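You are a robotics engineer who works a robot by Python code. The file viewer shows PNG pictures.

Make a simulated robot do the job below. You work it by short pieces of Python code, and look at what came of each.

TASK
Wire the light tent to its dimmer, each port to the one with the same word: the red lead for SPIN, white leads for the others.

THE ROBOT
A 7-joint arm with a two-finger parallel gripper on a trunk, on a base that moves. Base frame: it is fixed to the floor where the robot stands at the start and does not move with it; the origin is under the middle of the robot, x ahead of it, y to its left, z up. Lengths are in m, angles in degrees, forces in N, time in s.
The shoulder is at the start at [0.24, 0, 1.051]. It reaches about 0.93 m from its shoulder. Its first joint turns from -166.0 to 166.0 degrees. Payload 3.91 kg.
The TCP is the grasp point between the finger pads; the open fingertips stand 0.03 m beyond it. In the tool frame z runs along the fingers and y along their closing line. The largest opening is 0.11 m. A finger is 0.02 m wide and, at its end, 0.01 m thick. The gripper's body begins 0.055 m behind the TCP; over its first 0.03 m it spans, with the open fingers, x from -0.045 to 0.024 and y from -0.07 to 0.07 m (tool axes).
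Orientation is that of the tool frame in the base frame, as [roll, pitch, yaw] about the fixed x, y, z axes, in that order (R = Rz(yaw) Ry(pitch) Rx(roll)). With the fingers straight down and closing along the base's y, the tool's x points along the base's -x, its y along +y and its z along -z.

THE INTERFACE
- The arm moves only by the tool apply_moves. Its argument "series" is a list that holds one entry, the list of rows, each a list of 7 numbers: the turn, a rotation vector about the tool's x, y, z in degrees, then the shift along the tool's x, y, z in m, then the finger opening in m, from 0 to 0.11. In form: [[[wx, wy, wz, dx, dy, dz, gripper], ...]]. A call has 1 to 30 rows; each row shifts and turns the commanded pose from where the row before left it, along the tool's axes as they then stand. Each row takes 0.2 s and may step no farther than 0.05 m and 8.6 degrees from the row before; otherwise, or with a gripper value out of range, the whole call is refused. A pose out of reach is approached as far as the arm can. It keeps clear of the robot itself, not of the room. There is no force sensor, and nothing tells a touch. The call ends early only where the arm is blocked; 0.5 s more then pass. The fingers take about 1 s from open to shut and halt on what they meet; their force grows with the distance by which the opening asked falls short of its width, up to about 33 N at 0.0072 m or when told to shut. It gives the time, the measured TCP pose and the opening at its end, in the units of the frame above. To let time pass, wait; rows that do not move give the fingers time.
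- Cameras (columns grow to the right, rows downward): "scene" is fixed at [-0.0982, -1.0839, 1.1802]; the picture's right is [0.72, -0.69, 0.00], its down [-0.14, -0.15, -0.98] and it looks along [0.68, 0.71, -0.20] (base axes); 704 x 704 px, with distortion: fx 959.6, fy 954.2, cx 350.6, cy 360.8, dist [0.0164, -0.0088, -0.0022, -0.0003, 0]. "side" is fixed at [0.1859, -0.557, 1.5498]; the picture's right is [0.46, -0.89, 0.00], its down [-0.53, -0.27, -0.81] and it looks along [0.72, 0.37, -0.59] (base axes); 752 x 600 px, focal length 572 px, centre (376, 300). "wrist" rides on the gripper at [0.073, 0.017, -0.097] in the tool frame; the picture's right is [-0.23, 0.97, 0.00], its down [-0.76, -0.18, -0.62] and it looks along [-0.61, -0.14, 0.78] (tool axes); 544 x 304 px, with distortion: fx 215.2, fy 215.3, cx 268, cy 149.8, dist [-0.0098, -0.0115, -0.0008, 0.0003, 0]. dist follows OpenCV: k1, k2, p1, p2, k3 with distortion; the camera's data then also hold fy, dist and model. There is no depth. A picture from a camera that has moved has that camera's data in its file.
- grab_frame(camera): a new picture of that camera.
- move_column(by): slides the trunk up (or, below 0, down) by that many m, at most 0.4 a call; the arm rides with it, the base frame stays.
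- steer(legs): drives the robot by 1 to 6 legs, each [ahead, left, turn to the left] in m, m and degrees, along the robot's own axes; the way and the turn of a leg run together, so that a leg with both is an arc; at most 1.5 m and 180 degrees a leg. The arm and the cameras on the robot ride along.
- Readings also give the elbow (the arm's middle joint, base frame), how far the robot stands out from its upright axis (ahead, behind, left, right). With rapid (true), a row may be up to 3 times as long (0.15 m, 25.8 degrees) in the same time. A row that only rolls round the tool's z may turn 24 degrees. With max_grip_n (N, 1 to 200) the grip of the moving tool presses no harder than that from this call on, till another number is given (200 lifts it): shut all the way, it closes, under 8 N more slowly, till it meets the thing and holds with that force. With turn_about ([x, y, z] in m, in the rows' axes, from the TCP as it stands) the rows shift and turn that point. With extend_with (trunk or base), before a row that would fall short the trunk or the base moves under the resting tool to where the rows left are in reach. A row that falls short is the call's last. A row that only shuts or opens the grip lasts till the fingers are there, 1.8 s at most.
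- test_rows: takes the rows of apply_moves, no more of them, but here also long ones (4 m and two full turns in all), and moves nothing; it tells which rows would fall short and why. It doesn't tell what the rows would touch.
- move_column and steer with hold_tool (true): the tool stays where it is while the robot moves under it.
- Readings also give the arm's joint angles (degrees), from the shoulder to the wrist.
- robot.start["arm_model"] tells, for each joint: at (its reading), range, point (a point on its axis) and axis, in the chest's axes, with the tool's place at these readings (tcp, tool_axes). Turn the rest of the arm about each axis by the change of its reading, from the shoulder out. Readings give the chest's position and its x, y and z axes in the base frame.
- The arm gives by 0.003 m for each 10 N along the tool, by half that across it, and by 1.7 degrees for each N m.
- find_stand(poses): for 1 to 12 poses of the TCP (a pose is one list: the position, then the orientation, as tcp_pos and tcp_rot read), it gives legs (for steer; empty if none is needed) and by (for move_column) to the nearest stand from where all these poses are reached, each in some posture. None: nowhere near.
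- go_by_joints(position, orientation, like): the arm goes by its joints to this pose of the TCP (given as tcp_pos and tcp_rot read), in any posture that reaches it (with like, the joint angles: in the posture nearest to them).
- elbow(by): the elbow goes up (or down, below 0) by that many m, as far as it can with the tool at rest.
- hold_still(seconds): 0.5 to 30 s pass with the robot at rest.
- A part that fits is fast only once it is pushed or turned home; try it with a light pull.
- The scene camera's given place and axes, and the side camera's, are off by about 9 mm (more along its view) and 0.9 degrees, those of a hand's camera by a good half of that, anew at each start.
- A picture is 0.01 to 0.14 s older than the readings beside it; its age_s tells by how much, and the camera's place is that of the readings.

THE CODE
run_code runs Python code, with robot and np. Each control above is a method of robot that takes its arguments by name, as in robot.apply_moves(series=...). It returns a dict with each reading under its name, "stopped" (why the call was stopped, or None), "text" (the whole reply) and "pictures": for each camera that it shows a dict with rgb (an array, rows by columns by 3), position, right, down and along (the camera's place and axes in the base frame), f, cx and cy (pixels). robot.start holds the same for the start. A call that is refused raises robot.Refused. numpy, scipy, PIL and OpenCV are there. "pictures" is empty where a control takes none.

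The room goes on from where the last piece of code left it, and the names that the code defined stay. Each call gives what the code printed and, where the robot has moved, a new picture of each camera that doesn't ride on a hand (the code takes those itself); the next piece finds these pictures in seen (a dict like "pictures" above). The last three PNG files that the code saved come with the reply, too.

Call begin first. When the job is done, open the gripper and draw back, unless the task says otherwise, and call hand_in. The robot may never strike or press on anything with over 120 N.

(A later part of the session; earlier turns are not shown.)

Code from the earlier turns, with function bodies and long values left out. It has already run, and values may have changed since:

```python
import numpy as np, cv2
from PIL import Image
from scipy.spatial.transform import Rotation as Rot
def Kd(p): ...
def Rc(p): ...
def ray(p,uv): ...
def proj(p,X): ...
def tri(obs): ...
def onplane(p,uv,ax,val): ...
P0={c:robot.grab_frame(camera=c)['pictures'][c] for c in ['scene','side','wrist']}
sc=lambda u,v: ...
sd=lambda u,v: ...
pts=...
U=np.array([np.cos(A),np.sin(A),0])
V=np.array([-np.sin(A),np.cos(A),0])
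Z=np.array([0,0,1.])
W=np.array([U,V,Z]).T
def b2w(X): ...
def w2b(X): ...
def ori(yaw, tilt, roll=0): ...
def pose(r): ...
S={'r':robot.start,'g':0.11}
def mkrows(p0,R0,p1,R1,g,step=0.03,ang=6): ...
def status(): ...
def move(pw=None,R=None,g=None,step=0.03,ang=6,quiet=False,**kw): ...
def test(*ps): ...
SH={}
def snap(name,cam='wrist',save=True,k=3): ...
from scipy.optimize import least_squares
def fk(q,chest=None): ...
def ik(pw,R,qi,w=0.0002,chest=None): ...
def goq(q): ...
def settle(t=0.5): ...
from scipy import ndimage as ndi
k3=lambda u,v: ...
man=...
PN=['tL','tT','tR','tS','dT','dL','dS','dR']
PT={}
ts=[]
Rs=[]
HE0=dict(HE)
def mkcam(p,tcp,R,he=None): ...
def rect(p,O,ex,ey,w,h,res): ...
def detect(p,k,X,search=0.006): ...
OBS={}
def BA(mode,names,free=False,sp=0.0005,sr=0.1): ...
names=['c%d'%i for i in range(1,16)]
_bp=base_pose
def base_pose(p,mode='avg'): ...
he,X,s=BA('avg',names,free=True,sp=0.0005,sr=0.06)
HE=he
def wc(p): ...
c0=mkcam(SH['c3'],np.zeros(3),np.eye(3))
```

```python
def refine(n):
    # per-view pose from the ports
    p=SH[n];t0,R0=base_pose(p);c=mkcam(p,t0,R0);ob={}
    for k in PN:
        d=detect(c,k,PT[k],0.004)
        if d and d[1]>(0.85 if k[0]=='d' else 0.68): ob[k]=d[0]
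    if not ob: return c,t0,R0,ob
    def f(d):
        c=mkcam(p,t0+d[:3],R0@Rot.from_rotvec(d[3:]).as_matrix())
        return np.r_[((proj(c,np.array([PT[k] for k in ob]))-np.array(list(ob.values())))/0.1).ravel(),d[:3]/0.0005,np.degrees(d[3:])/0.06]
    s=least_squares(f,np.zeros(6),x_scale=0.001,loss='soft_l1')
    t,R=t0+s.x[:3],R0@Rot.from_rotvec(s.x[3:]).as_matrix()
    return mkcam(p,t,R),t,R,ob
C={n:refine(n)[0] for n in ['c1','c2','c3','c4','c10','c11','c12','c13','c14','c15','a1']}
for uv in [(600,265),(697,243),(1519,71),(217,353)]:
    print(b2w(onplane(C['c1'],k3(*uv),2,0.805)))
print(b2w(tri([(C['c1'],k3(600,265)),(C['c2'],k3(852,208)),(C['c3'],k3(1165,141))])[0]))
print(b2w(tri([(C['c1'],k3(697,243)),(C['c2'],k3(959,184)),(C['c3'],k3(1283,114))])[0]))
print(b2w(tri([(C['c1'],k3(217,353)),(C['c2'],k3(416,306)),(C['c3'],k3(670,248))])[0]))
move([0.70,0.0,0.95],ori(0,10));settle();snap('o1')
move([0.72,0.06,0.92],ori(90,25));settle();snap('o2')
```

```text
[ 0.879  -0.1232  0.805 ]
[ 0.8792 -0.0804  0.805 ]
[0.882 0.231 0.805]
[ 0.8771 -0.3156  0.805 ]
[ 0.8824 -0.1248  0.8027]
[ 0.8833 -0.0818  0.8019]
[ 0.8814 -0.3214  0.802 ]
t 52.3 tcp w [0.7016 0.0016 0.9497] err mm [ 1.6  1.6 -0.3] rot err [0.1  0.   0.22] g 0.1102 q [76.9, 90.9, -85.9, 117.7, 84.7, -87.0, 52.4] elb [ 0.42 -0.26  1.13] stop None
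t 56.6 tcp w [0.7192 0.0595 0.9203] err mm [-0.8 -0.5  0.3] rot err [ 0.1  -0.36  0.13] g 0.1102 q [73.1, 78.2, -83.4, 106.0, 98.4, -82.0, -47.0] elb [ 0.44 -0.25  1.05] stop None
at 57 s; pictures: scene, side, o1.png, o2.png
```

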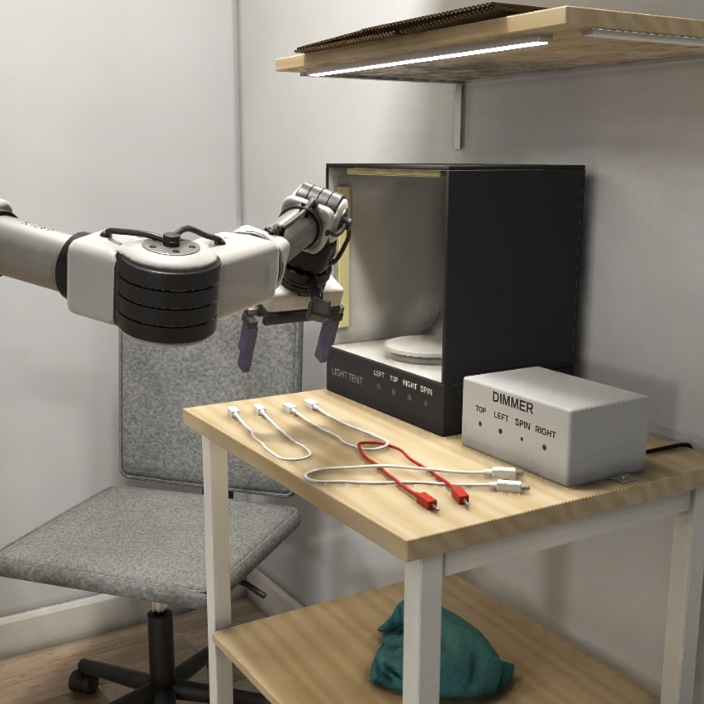

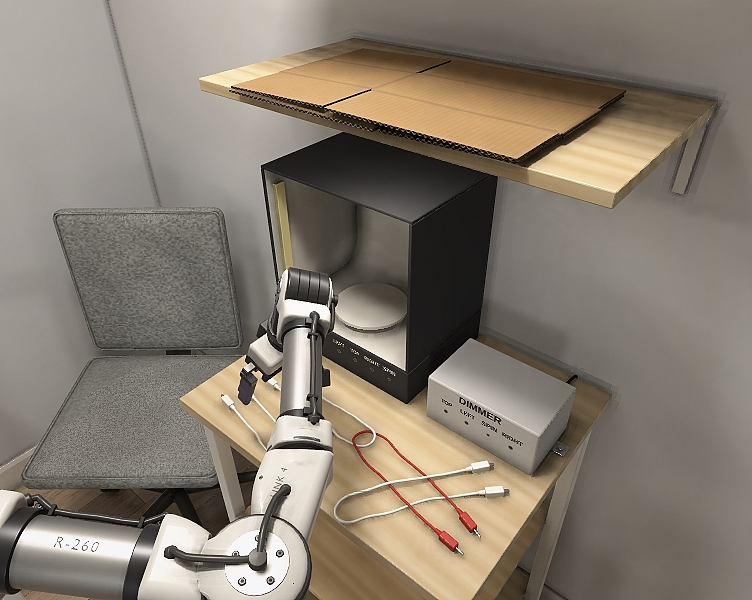

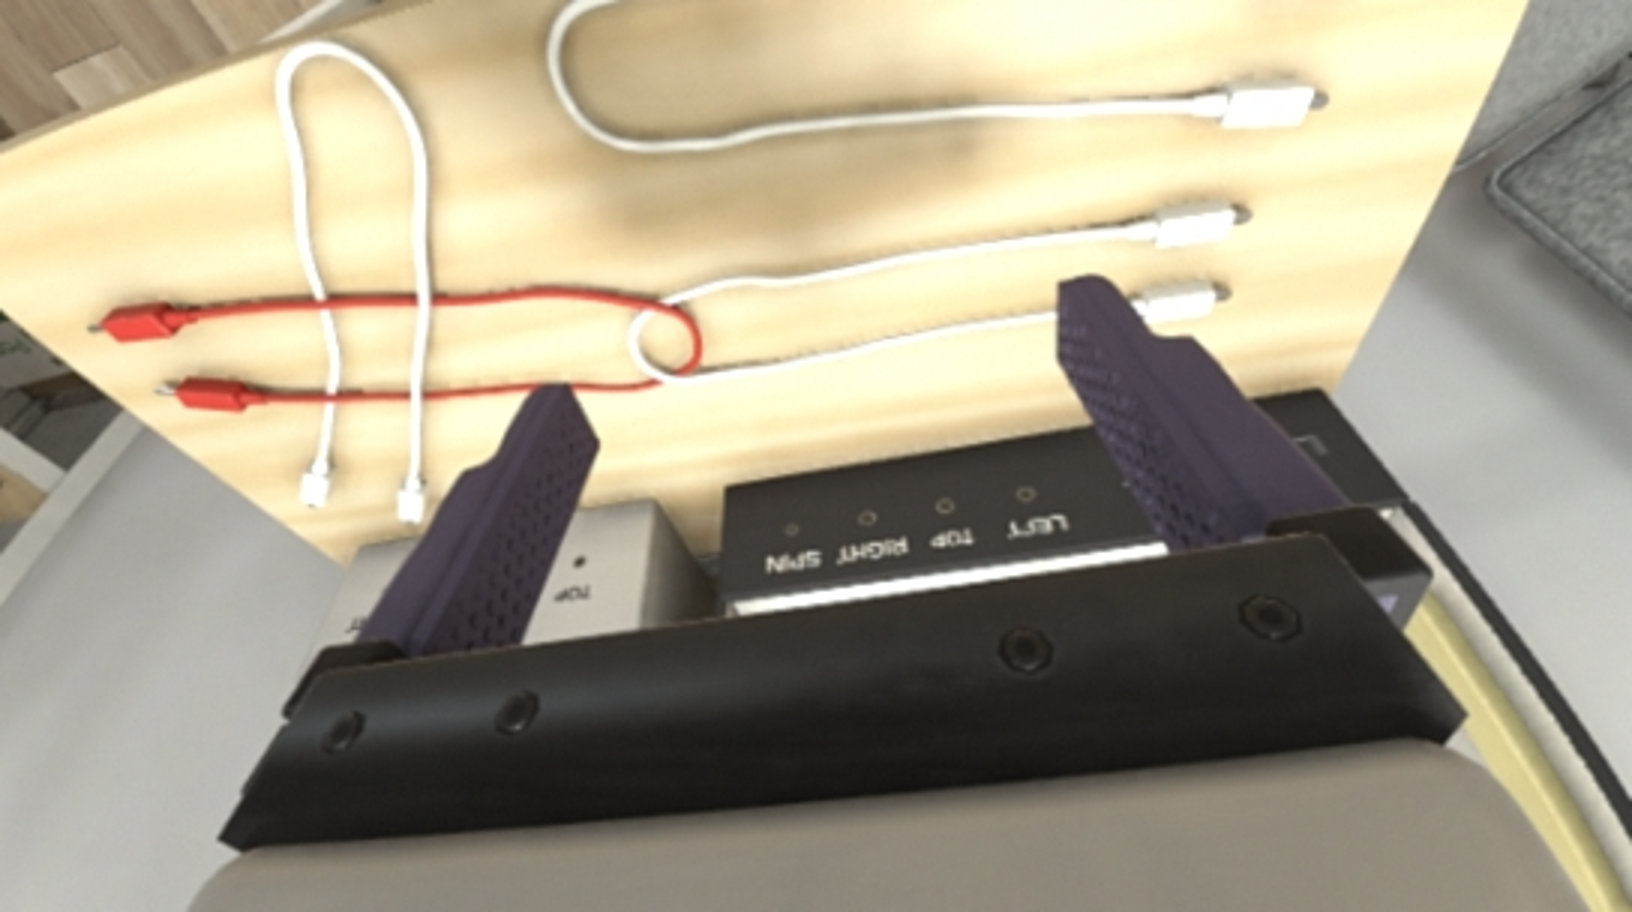

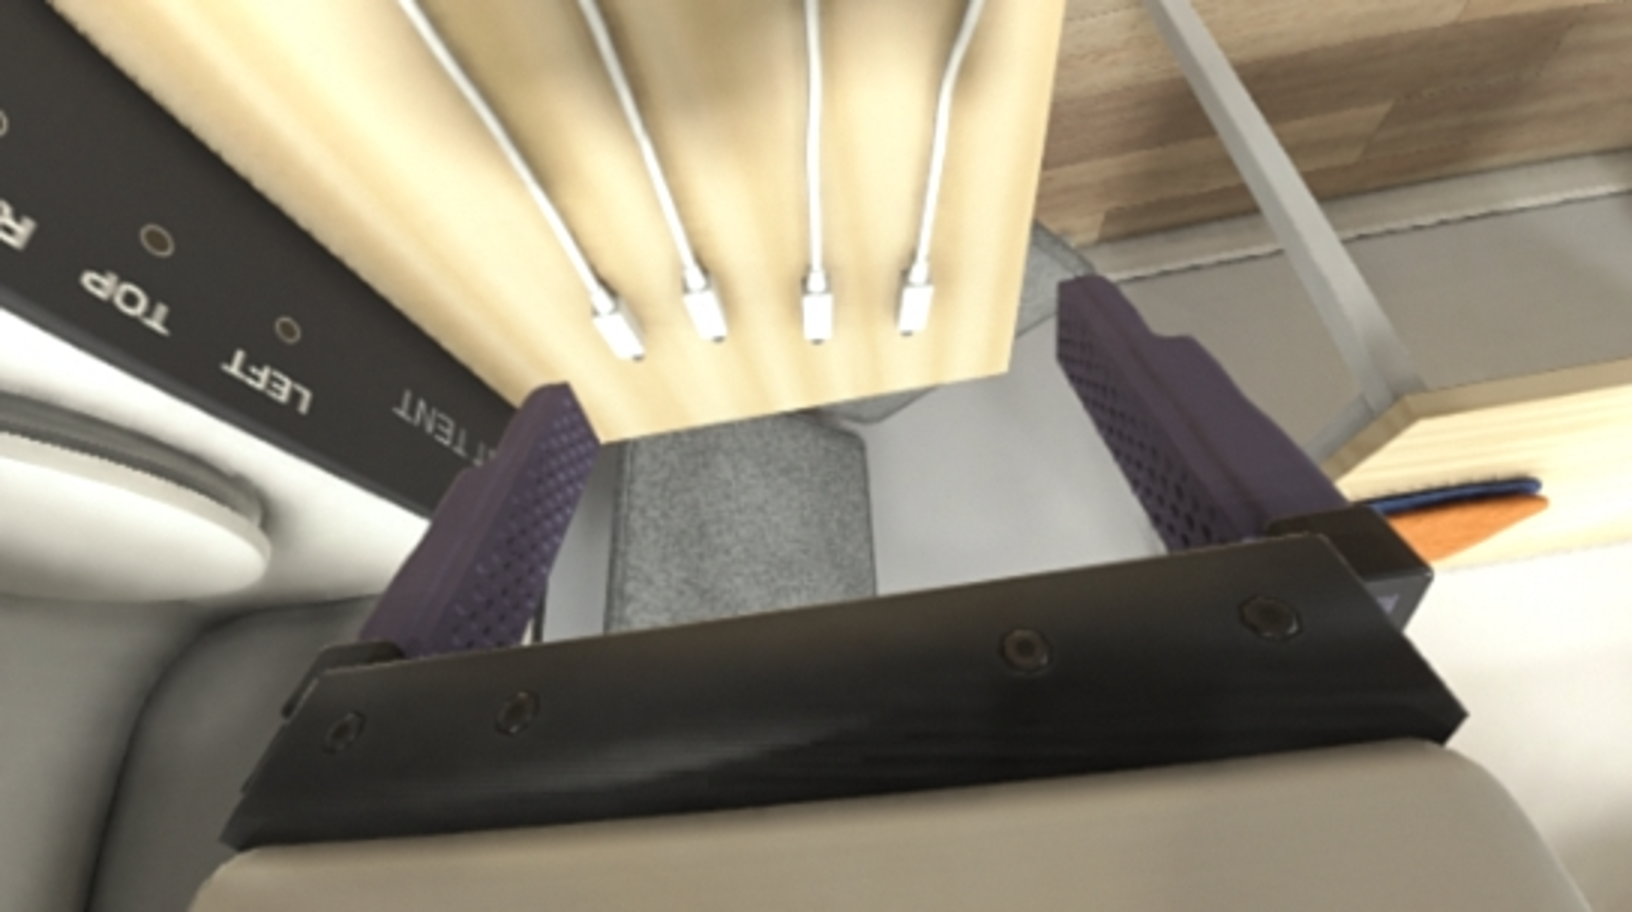

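```python
ZT=0.8025
for n in ['o1','o2']: C[n]=refine(n)[0]
known={k:PT[k] for k in PN}
known['tabFL']=onplane(C['o2'],k3(1007,372),2,ZT)
known['tentBR']=onplane(C['c2'],k3(959,184),2,ZT)
known['tentBL']=onplane(C['c1'],k3(1519,71),2,ZT)
known['dimBR']=onplane(C['c3'],k3(670,248),2,ZT)
known['dimBL']=onplane(C['c3'],k3(1165,141),2,ZT)
for k,uv in [('w1a',(916,305)),('w1b',(818,315)),('w2a',(704,313)),('w2b',(618,333))]:
    known[k]=onplane(C['o2'],k3(*uv),2,ZT+0.009)
known['rb']=onplane(C['c2'],k3(138,52),2,ZT+0.007)
known['ra']=onplane(C['a1'],k3(250,108),2,ZT+0.007)
known['w3a']=onplane(C['c3'],k3(816,165),2,ZT+0.009);known['w3b']=onplane(C['c3'],k3(680,138),2,ZT+0.009)
for k in known: print(k,b2w(known[k]))
FX={}
def adj(p,d):
    c=dict(p);c['position']=p['position']+d[:3];M=Rc(p)@Rot.from_rotvec(d[3:]).as_matrix();c['right'],c['down'],c['along']=M.T;return c
for j,(cam,cv) in enumerate([('scene',sc),('side',sd)]):
    ob={k:np.array(cv(*pts[k][j])) for k in known}
    def f(d):
        c=adj(P0[cam],d)
        return np.r_[np.concatenate([(proj(c,known[k])[0]-ob[k])/(0.2 if k in PN else 1.0) for k in ob]),d[:3]/0.01,np.degrees(d[3:])/0.9]
    s=least_squares(f,np.zeros(6),x_scale=0.001);FX[cam]=s.x
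    c=adj(P0[cam],s.x);print(cam,s.x[:3],np.degrees(s.x[3:]),{k:(proj(c,known[k])[0]-ob[k]).round(1).tolist() for k in ob})
def fc(p,cam): return adj(p,FX[cam])
for k,a,b in [('shelfL',(276,60),(199,79)),('shelfR',(566,7),(615,193)),('tentTR',(447,169),(412,223)),('tentTL',(327,164),(261,166)),('dimTR',sc(1203,246),sd(1107,438))]:
    X,e=tri([(fc(P0['scene'],'scene'),a),(fc(P0['side'],'side'),b)]);print(k,b2w(X),e)
print('tabFR',b2w(onplane(fc(P0['scene'],'scene'),sc(712,633),2,ZT)))
def topmap(c,name,u0=0.76,v0=-0.04,du=0.30,dv=0.72,res=0.00045,z=None,grid=0.05):
    z=ZT+0.006 if z is None else z
    im,uv,xs,ys=rect(c,w2b([u0,v0,z]),-V,-U,dv,du,res);im=im.copy()
    for v in np.arange(np.ceil((v0-dv/2)/grid)*grid,v0+dv/2,grid):
        x=int(round((v0-v+dv/2)/res));cv2.line(im,(x,0),(x,12),(0,0,255),1);cv2.putText(im,'%.2f'%v,(x-18,26),0,0.45,(0,0,255),1)
        for u in np.arange(np.ceil((u0-du/2)/grid)*grid,u0+du/2,grid):
            y=int(round((u0-u+du/2)/res));cv2.drawMarker(im,(x,y),(0,0,255),0,7,1)
    for u in np.arange(np.ceil((u0-du/2)/grid)*grid,u0+du/2,grid):
        y=int(round((u0-u+du/2)/res));cv2.putText(im,'%.2f'%u,(2,y+4),0,0.45,(0,0,255),1)
    if name: Image.fromarray(im).save(name+'.png')
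    return im
topmap(fc(P0['side'],'side'),'map');topmap(C['o1'],'map2');
```

```text
tL [0.8822 0.0758 0.8404]
tT [0.8819 0.0359 0.8404]
tR [ 0.8816 -0.0039  0.8404]
tS [ 0.8812 -0.0438  0.8404]
dT [ 0.8802 -0.1635  0.8404]
dL [ 0.8798 -0.2033  0.8405]
dS [ 0.8795 -0.2432  0.8405]
dR [ 0.8792 -0.2831  0.8405]
tabFL [0.642  0.2422 0.8025]
tentBR [ 0.8828 -0.0822  0.8025]
tentBL [0.8854 0.2347 0.8025]
dimBR [ 0.8806 -0.3211  0.8025]
dimBL [ 0.8832 -0.1245  0.8025]
w1a [0.6859 0.1626 0.8115]
w1b [0.7253 0.1566 0.8115]
w2a [0.7683 0.1416 0.8115]
w2b [0.8052 0.1429 0.8115]
rb [ 0.7483 -0.2892  0.8095]
ra [ 0.7072 -0.2844  0.8095]
w3a [ 0.8426 -0.2538  0.8115]
w3b [ 0.8169 -0.2928  0.8115]
scene [ 0.003  -0.0014  0.0039] [-0.8538 -0.5723  0.4658] {'tL': [-0.2, 0.1], 'tT': [-0.1, -0.1], 'tR': [0.2, 0.0], 'tS': [-0.1, 0.1], 'dT': [-0.2, -0.1], 'dL': [0.0, 0.1], 'dS': [0.1, -0.0], 'dR': [0.2, 0.0], 'tabFL': [1.1, 0.2], 'tentBR': [-0.3, 0.5], 'tentBL': [0.1, -0.2], 'dimBR': [-1.0, 1.1], 'dimBL': [0.2, -0.4], 'w1a': [0.4, 0.3], 'w1b': [0.5, -0.4], 'w2a': [1.1, -0.7], 'w2b': [0.7, -0.8], 'rb': [-1.6, 0.3], 'ra': [-0.5, 0.6], 'w3a': [-0.0, -2.1], 'w3b': [0.1, -2.4]}
side [ 0.0123  0.0104 -0.0069] [ 0.361  -0.6124  0.3326] {'tL': [0.0, 0.1], 'tT': [0.0, 0.1], 'tR': [0.0, -0.2], 'tS': [0.1, -0.0], 'dT': [0.1, -0.1], 'dL': [-0.3, 0.2], 'dS': [-0.0, 0.0], 'dR': [0.2, 0.1], 'tabFL': [-2.8, 2.1], 'tentBR': [-0.6, 0.3], 'tentBL': [-0.5, -0.2], 'dimBR': [-1.0, 0.2], 'dimBL': [-0.8, -1.0], 'w1a': [0.9, 0.2], 'w1b': [0.4, -0.1], 'w2a': [1.3, -0.6], 'w2b': [0.5, -1.1], 'rb': [-0.7, -0.3], 'ra': [-0.3, -0.7], 'w3a': [-0.1, -1.1], 'w3b': [-0.7, -1.6]}
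shelfL [0.818  0.26   1.3154] [0.0031, 0.0031]
shelfR [ 0.8129 -0.3598  1.3143] [0.0014, 0.0014]
tentTR [ 0.8863 -0.0803  1.1586] [0.0002, 0.0002]
tentTL [0.8904 0.236  1.1617] [0.0024, 0.0024]
dimTR [ 0.8823 -0.3204  0.8918] [0.0, 0.0]
tabFR [ 0.638  -0.3494  0.8025]
at 57 s; pictures: map.png, map2.png
```

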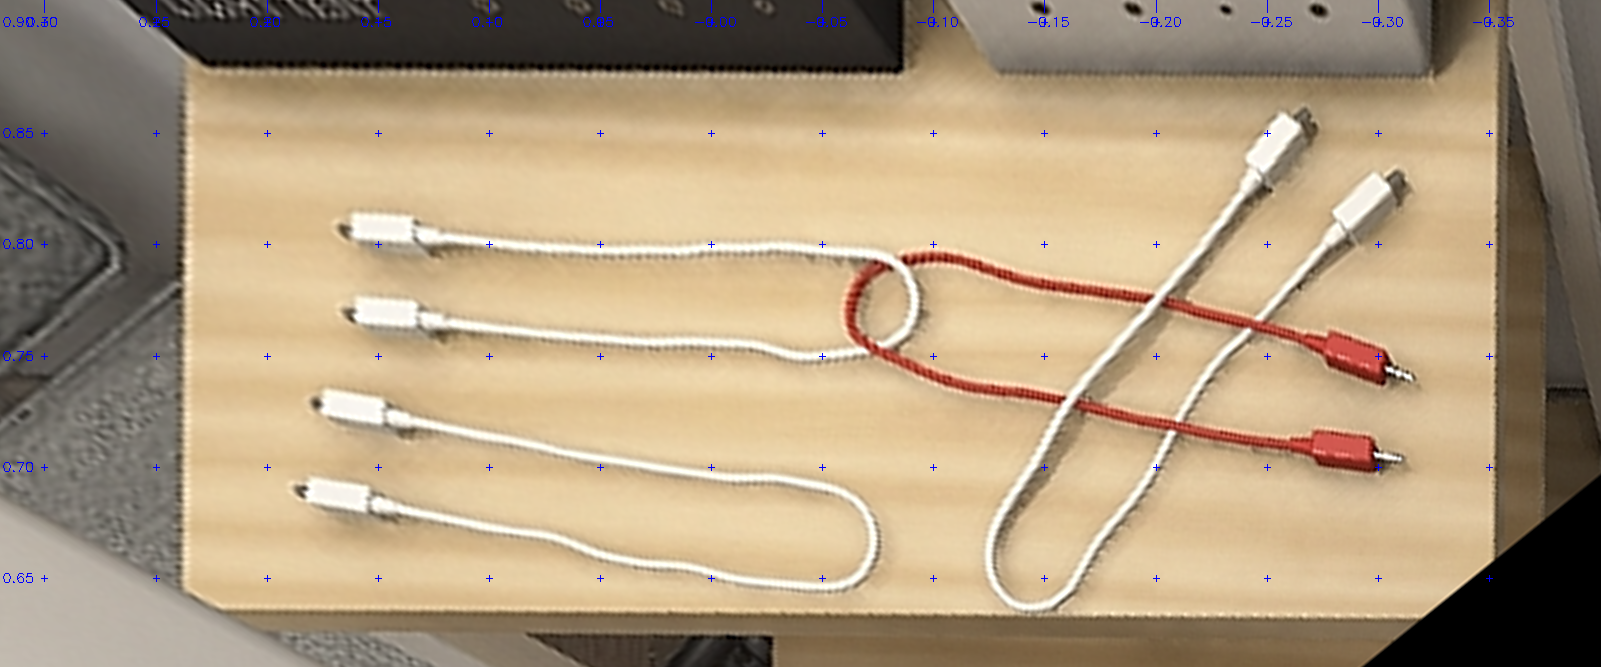

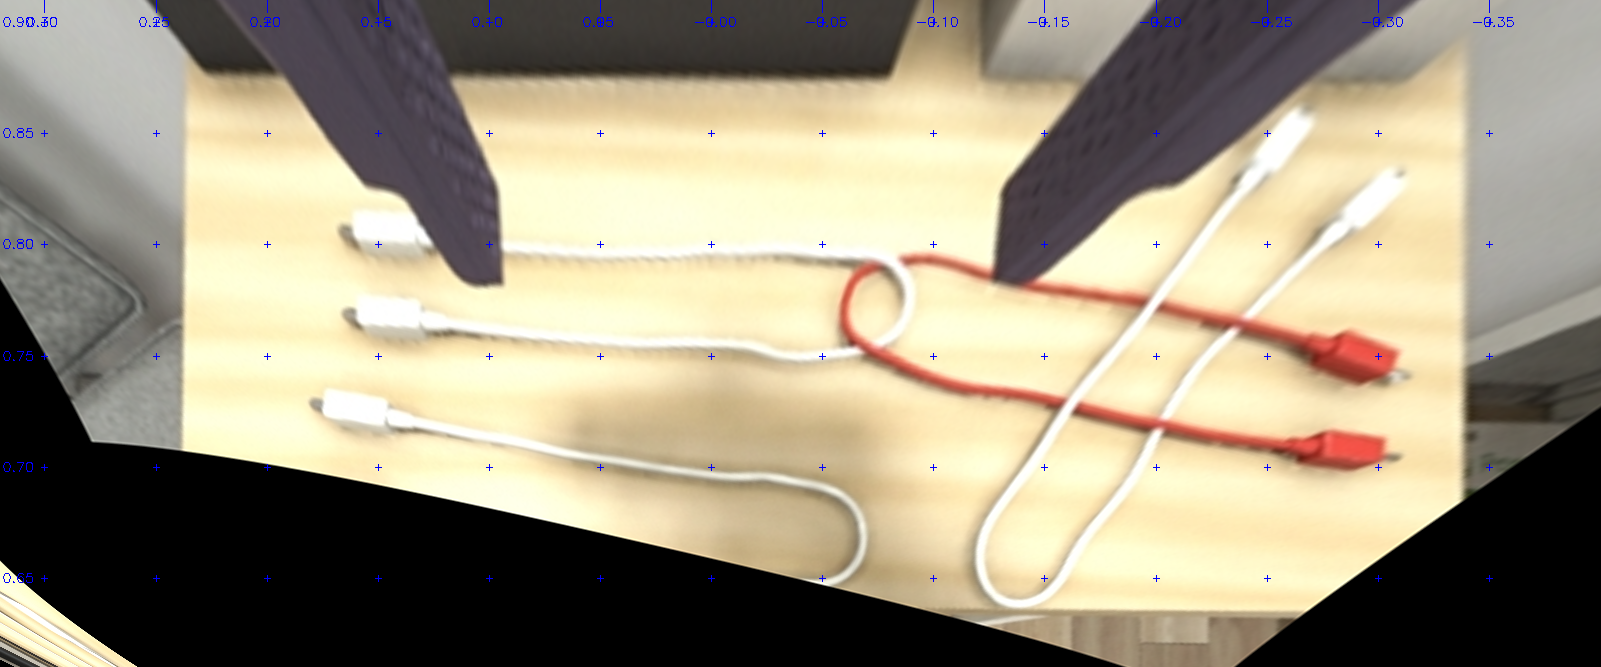

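```python
TILT=30
def hd(yaw): return np.array([np.cos(np.radians(yaw)),np.sin(np.radians(yaw)),0])
def tcp_for(tipw,R): return np.array(tipw)-b2w(R@np.array([0,0,0.03]))
def tipmove(tipw,yaw=None,tilt=None,R=None,**kw):
    if R is None: R=S['R'] if yaw is None else ori(yaw,TILT if tilt is None else tilt)
    return move(tcp_for(tipw,R),R,**kw)
def tipnow(): return b2w(S['p']+S['R']@np.array([0,0,0.03]))
def crop(p,uv,w,h,k):
    M=np.array([[1/k,0,uv[0]-w/2],[0,1/k,uv[1]-h/2]])
    return cv2.warpAffine(p['rgb'],M,(int(w*k),int(h*k)),flags=cv2.INTER_CUBIC|cv2.WARP_INVERSE_MAP),M
def boxlines(c,R,L=0.026,w=0.012,h=0.012,pl=0.010,pr=0.00275):
    # c: centre of body, R columns: forward,left,up
    ls=[]
    cs=np.array([[a*L/2,b*w/2,d*h/2] for a in(-1,1) for b in(-1,1) for d in(-1,1)])
    for i in range(8):
        for j in range(i):
            if (cs[i]!=cs[j]).sum()==1: ls.append(np.array([cs[i],cs[j]]))
    t=np.linspace(0,2*np.pi,17);ls.append(np.c_[np.full(17,L/2+pl),pr*np.cos(t),pr*np.sin(t)])
    return [c+l@R.T for l in ls]
def draw(im,M,cam,lines,col=(0,200,0)):
    for l in lines:
        uv=(proj(cam,l)-M[:,2])/M[0,0]
        cv2.polylines(im,[np.round(uv*16).astype(np.int32)],False,col,1,cv2.LINE_AA,4)
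move([0.72,-0.05,0.93],ori(20,30),g=0.032,quiet=True)
tipmove([0.80,-0.225,0.85],-38);settle();snap('p1')
tipmove([0.835,-0.248,0.835],-38);settle();snap('p2')
c=wc('p2');im=topmap(c,'map',0.83,-0.26,0.12,0.16,0.00015,z=ZT+0.012,grid=0.01)
```

```text
t 62.4 tcp w [ 0.7875 -0.2146  0.8738] err mm [-0.7  1.2 -2.2] rot err [ 0.01 -0.13  0.15] g 0.0323 q [85.5, 72.5, -87.0, 99.8, 46.5, -81.8, 63.3] elb [ 0.36 -0.27  1.03] stop None
t 63.7 tcp w [ 0.8218 -0.238   0.86  ] err mm [-1.3  0.8 -1. ] rot err [ 0.07 -0.05  0.35] g 0.0323 q [80.9, 72.2, -85.7, 89.4, 46.8, -77.6, 58.7] elb [ 0.39 -0.26  1.02] stop None
at 64 s; pictures: scene, side, p1.png, p2.png, map.png
```

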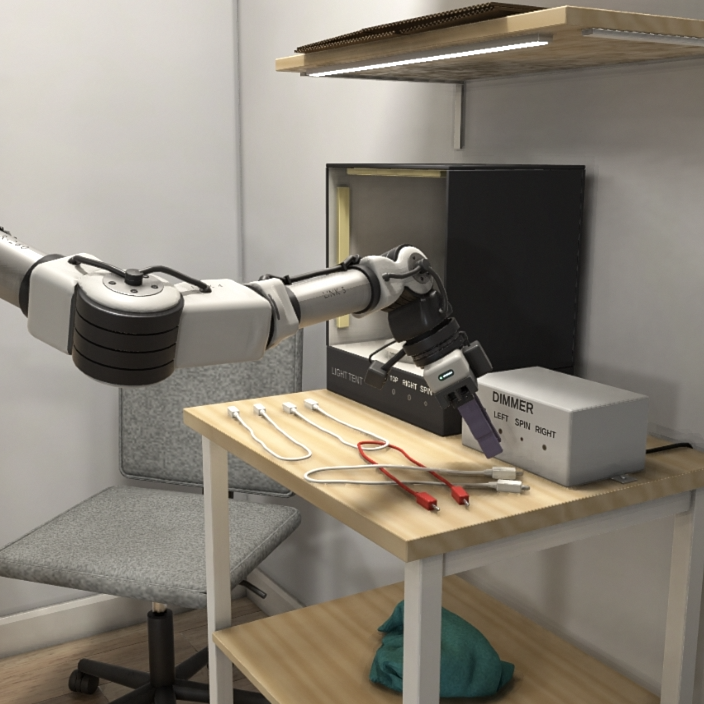

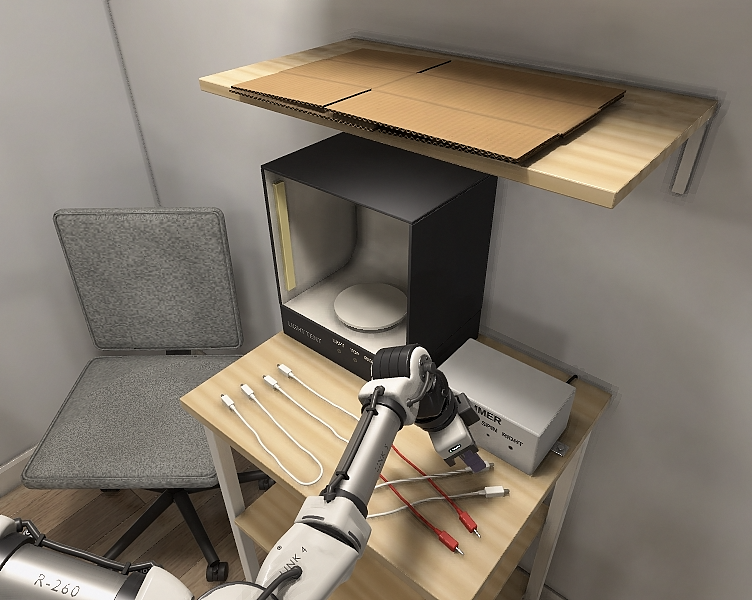

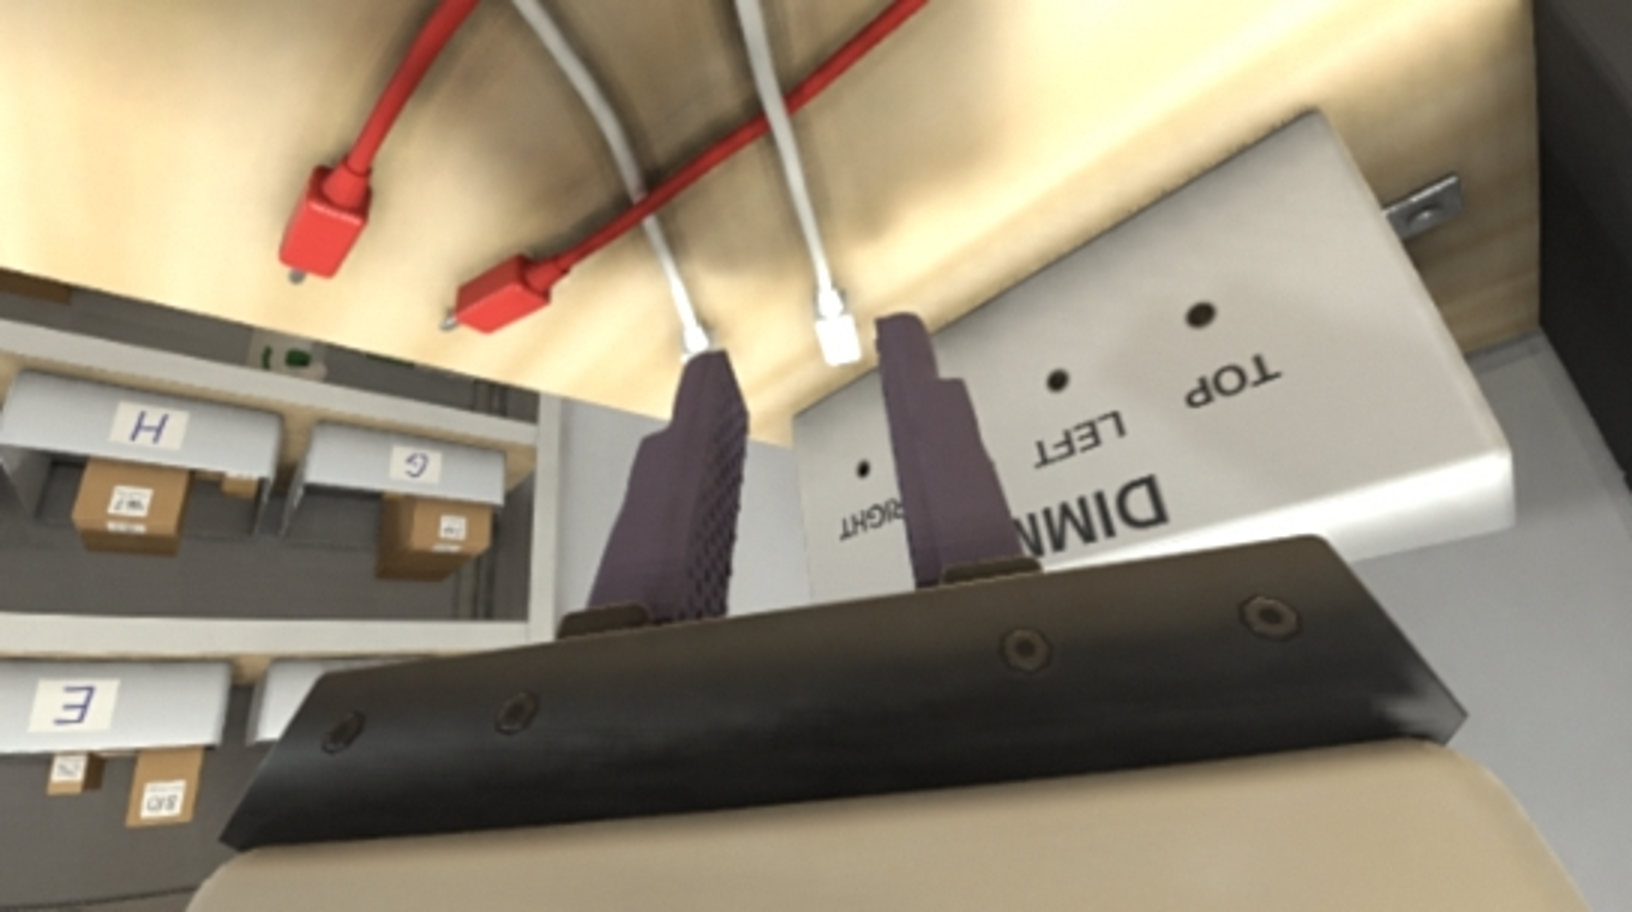

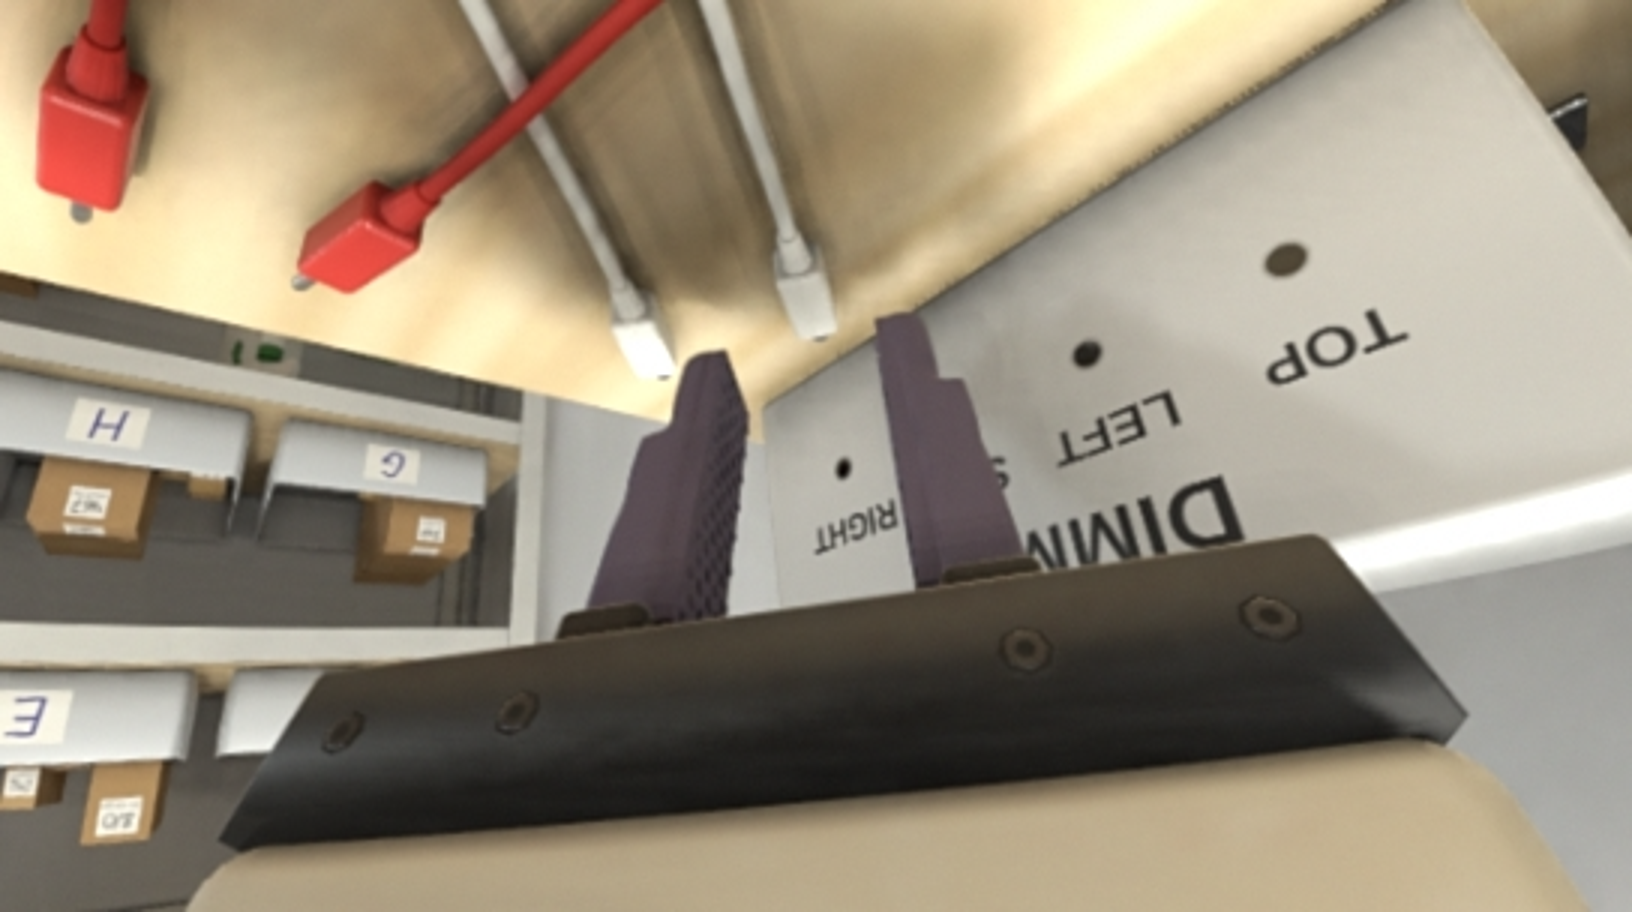

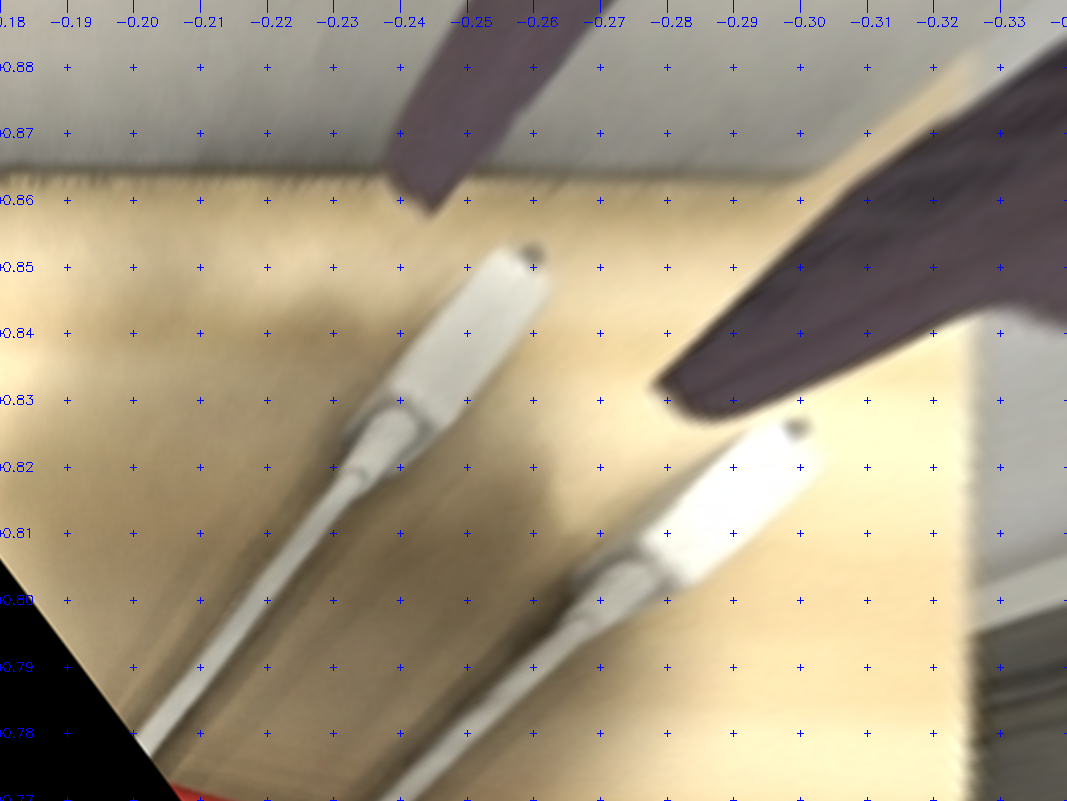

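```python
def Rp(yaw,pitch=0,roll=0): return W@Rot.from_euler('ZYX',[yaw,-pitch,roll],degrees=True).as_matrix()
def overlay(cams,cw,R,name='ov',k=12,size=44,**kw):
    ims=[]
    for c in cams:
        uv=proj(c,w2b(cw))[0];d=np.linalg.norm(w2b(cw)-c['position']);s=c['f']*0.06/((w2b(cw)-c['position'])@c['along'])
        im,M=crop(c,uv,s,s,520/s);im=np.ascontiguousarray(cv2.resize(im,(520,520)));draw(im,M,c,boxlines(w2b(cw),R,**kw));ims.append(im)
    while len(ims)%3 and len(ims)>3: ims.append(np.zeros_like(ims[0]))
    Image.fromarray(np.vstack([np.hstack(ims[i:i+3]) for i in range(0,len(ims),3)])).save(name+'.png')
for n in ['p1','p2','c7','c8']: C[n]=refine(n)[0]
cams=[C['p2'],C['c13'],C['c14'],C['c3'],fc(P0['scene'],'scene'),fc(P0['side'],'side')]
overlay(cams,[0.839,-0.2505,ZT+0.006],Rp(-37),L=0.027,w=0.012,h=0.012)
```

```text
at 64 s; pictures: ov.png
```

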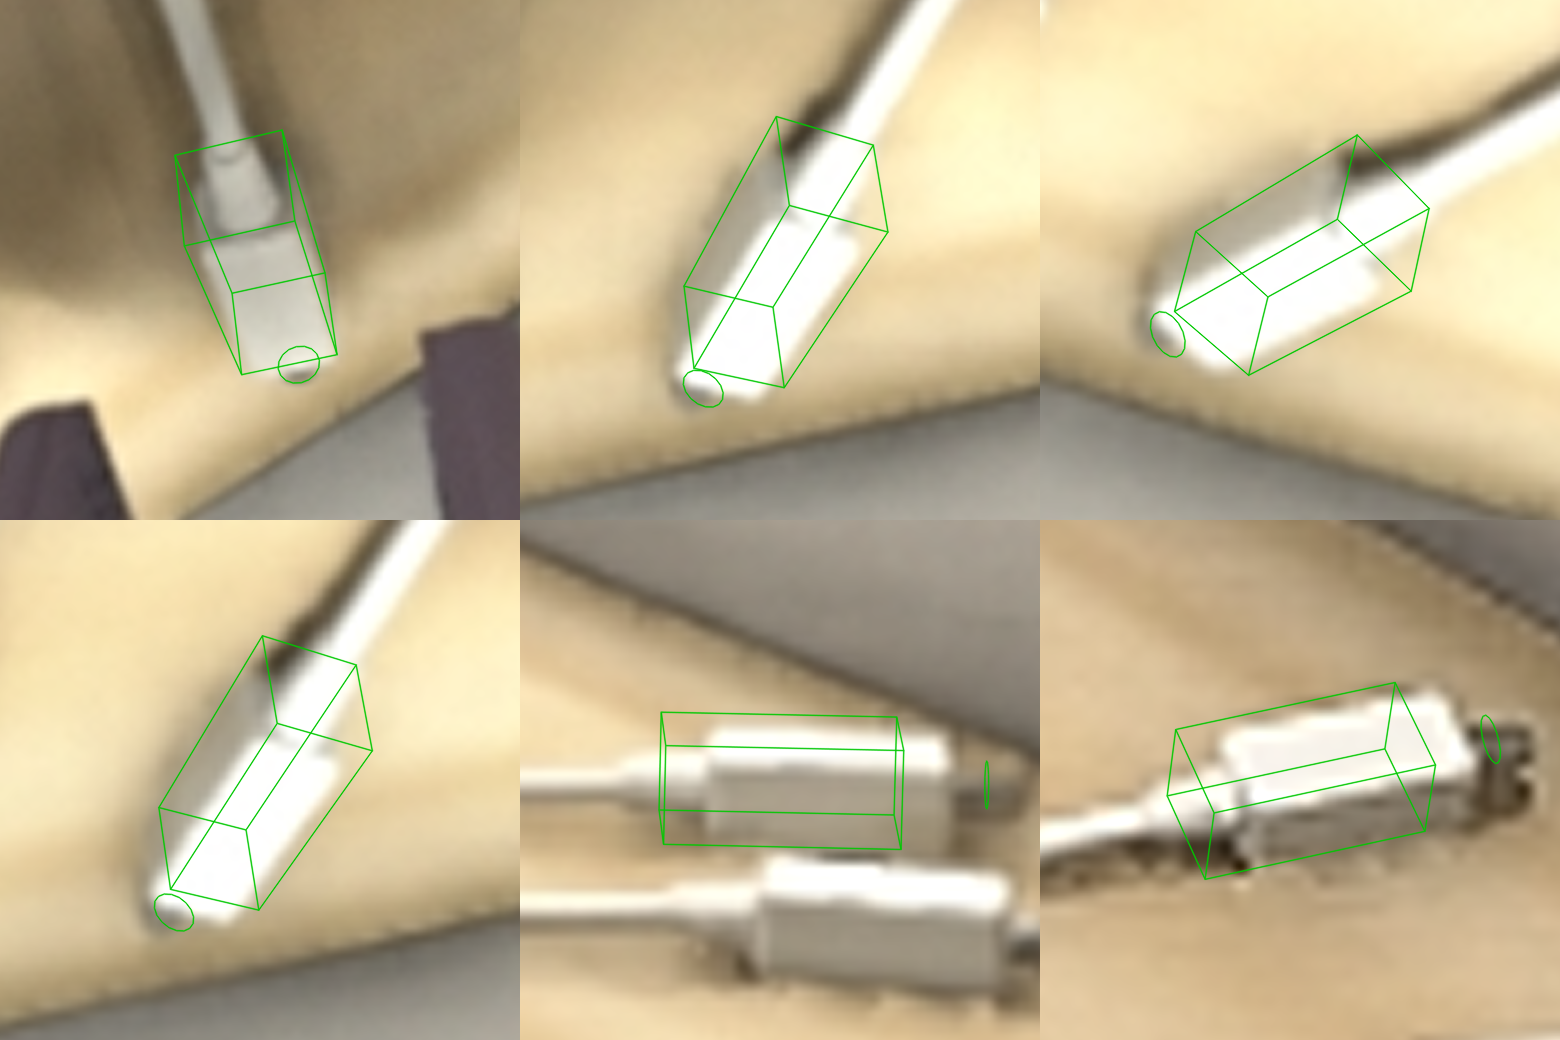

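```python
overlay(cams,[0.8432,-0.2538,ZT+0.005],Rp(-37),L=0.027,w=0.011,h=0.010,pl=0.009)
```

```text
at 64 s; pictures: ov.png
```

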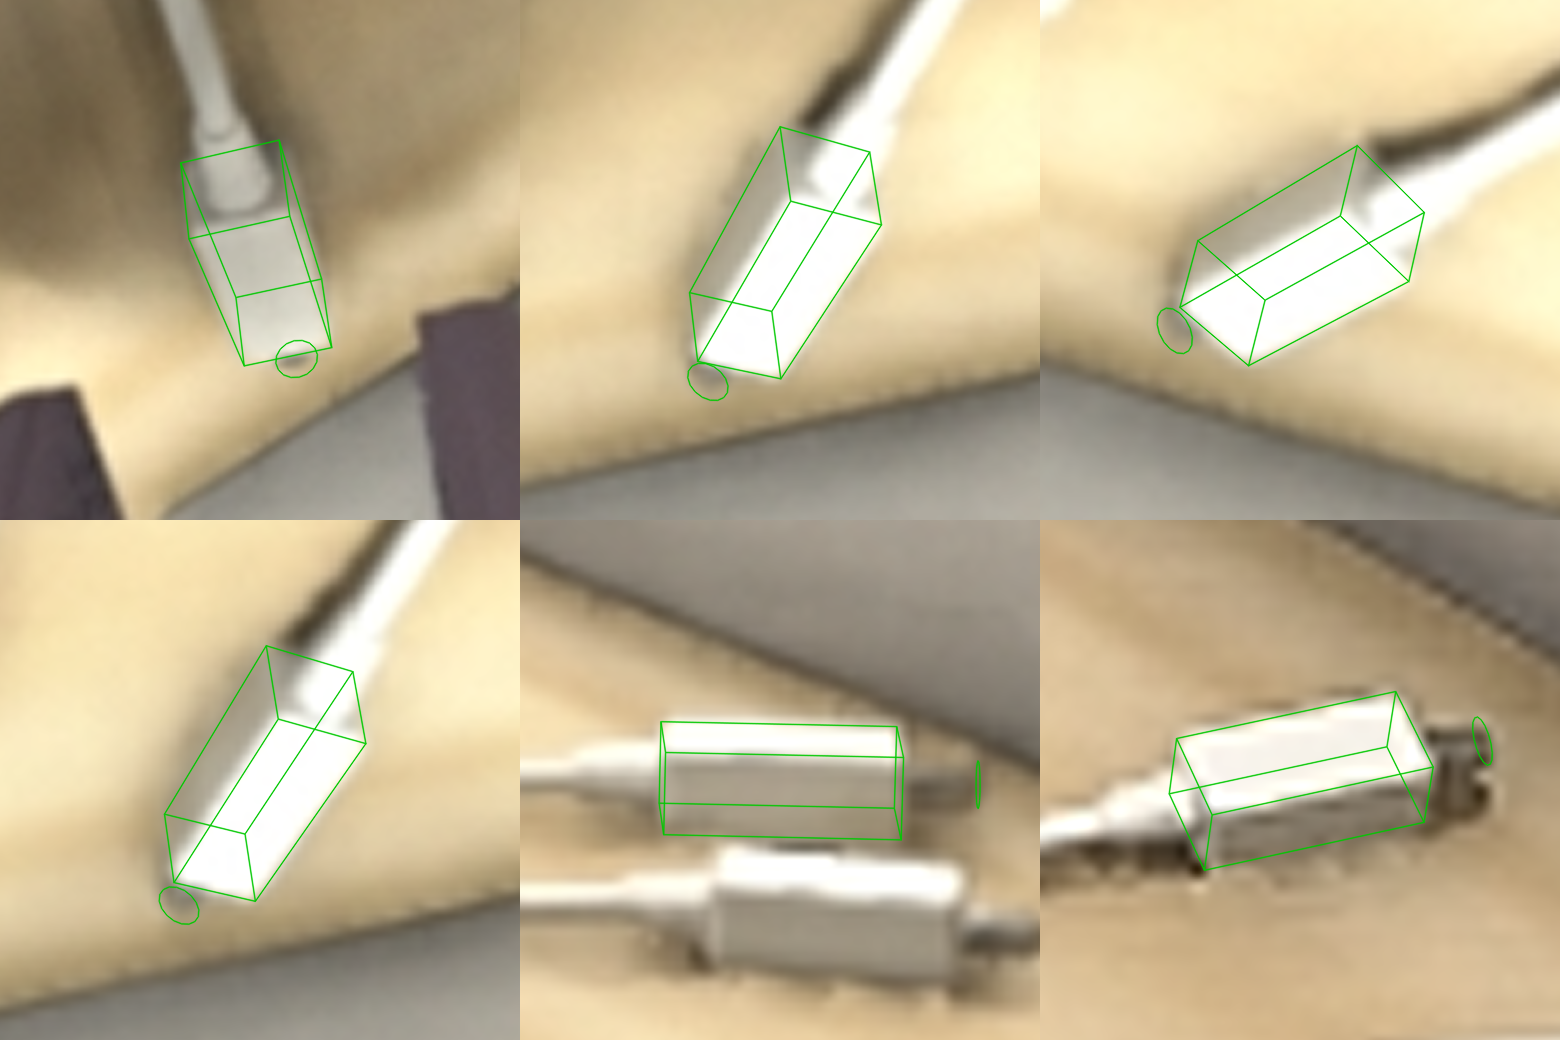

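```python
c0=mkcam(SH['p2'],np.zeros(3),np.eye(3))
for uv,y in [((724,350),-0.016),((748,412),-0.016),((876,320),0.016)]: print(onplane(c0,k3(*uv),1,y))
WP=dict(L=0.027,w=0.011,h=0.010,pl=0.009,pr=0.00275)
def three(n):
    snap(n,save=False);snap(n+'_sc','scene',save=False);snap(n+'_sd','side',save=False)
    c,t,R,ob=refine(n);SH[n]['t']=t;SH[n]['Rr']=R
    print('refined tip',b2w(t+R@[0,0,0.03]),'cmd',tipnow(),'ports',list(ob))
    return [c,fc(SH[n+'_sc'],'scene'),fc(SH[n+'_sd'],'side')]
pc=np.array([0.8432,-0.2538,ZT+0.005]);yaw=-37
gp=pc-0.001*hd(yaw)
tipmove([gp[0],gp[1],ZT+0.02],yaw,g=0.026)
tipmove([gp[0],gp[1],ZT+0.0065],yaw,step=0.005);settle();status()
cs=three('g1');overlay(cs,pc,Rp(yaw),**WP)
```

```text
[ 0.0118 -0.016   0.0236]
[-0.0065 -0.016   0.0257]
[ 0.67    0.016  -1.2316]
t 65.2 tcp w [ 0.8309 -0.2443  0.8492] err mm [ 0.5 -0.1  0.7] rot err [ 0. -0.  0.] g 0.0261 q [80.1, 72.4, -86.6, 86.7, 47.3, -75.0, 57.1] elb [ 0.39 -0.26  1.03] stop None
t 66.3 tcp w [ 0.8292 -0.2435  0.835 ] err mm [-1.2  0.7  0. ] rot err [-0.  -0.   0.2] g 0.0261 q [80.1, 71.1, -87.3, 86.0, 46.2, -74.0, 57.1] elb [ 0.39 -0.25  1.01] stop None
t 66.8 tcp w [ 0.8293 -0.2434  0.8352] err mm [-1.1  0.8  0.2] rot err [-0.  -0.   0.1] g 0.0261 q [80.1, 71.1, -87.2, 86.0, 46.2, -74.0, 57.1] elb [ 0.39 -0.25  1.01] stop None
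refined tip [ 0.8422 -0.2524  0.8094] cmd [ 0.8424 -0.2532  0.809 ] ports ['dT', 'dL', 'dR']
at 67 s; pictures: scene, side, ov.png
```

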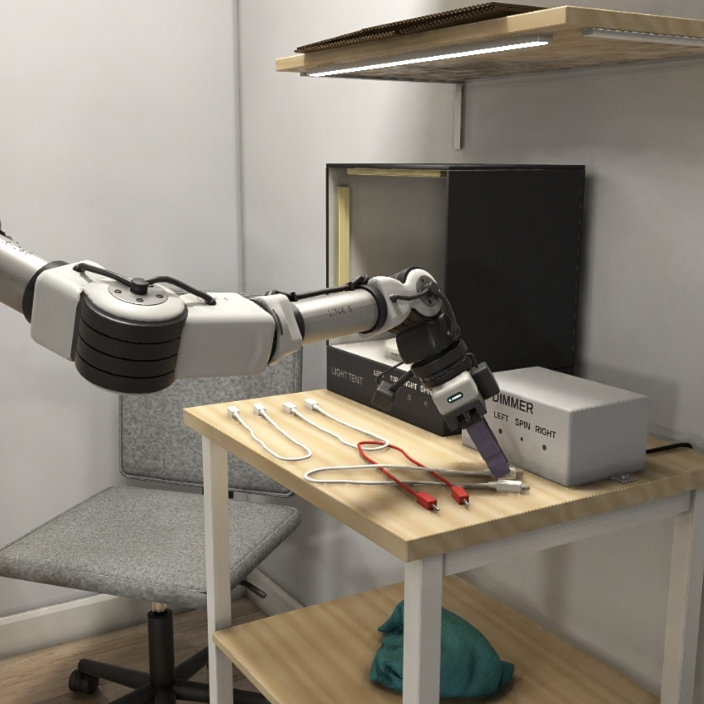

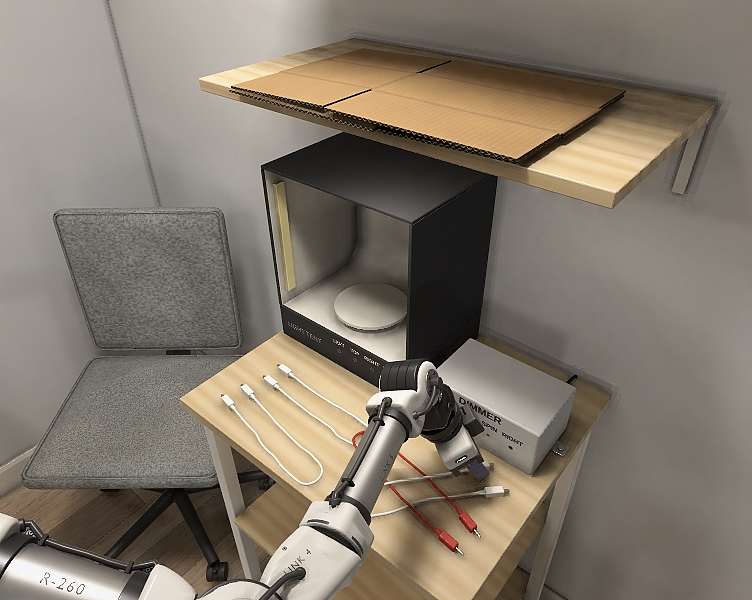

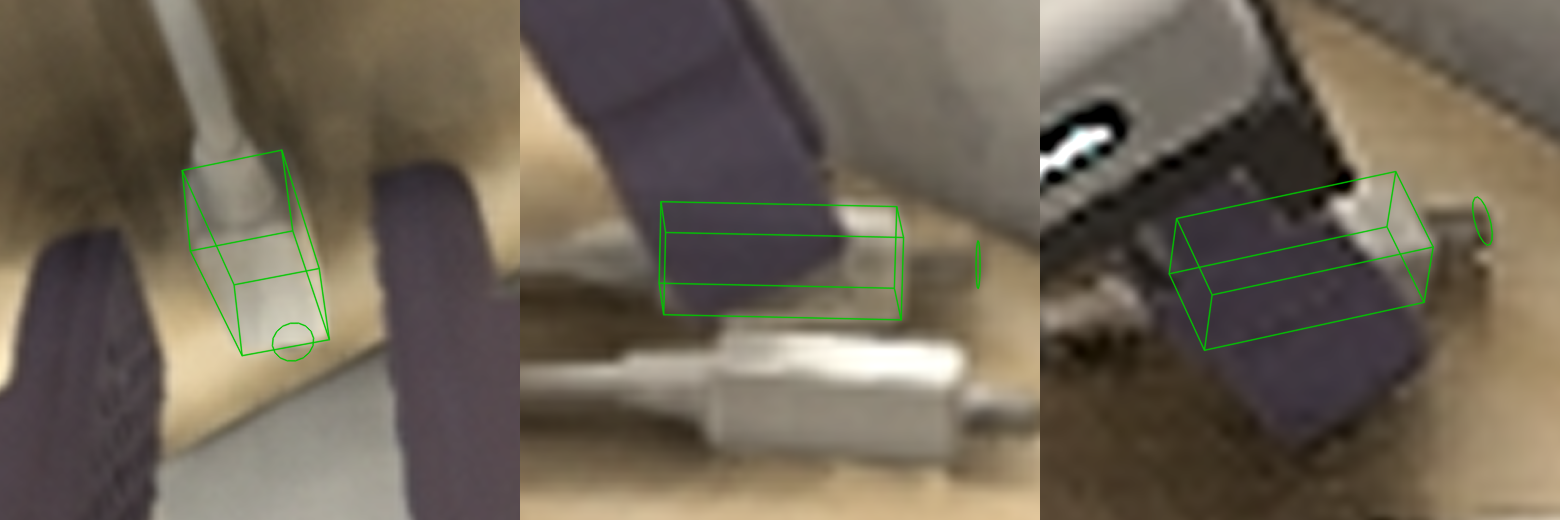

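```python
def grip(g,n=None,**kw):
    S['g']=g
    if n is not None: kw['max_grip_n']=n
    S['r']=robot.apply_moves(series=[[[0,0,0,0,0,0,g]]],**kw)
    settle();status()
tipmove([gp[0]+0.0006,gp[1]-0.0006,ZT+0.0047],yaw,step=0.005);settle()
grip(0.0)
cs=three('g2');overlay(cs,pc,Rp(yaw),**WP)
```

```text
t 67.2 tcp w [ 0.8309 -0.2441  0.8333] err mm [-0.2  0.7  0.1] rot err [-0.  -0.   0.1] g 0.0261 q [79.9, 71.1, -87.2, 85.7, 46.1, -73.9, 57.0] elb [ 0.39 -0.25  1.01] stop None
t 69.0 tcp w [ 0.8309 -0.244   0.8333] err mm [-0.1  0.8  0.1] rot err [-0.  -0.   0.1] g 0.0108 q [79.9, 71.0, -87.2, 85.7, 46.1, -73.8, 57.0] elb [ 0.39 -0.25  1.01] stop None
refined tip [ 0.8431 -0.2529  0.8082] cmd [ 0.843  -0.2538  0.8072] ports ['dT', 'dL', 'dS']
at 69 s; pictures: scene, side, ov.png
```

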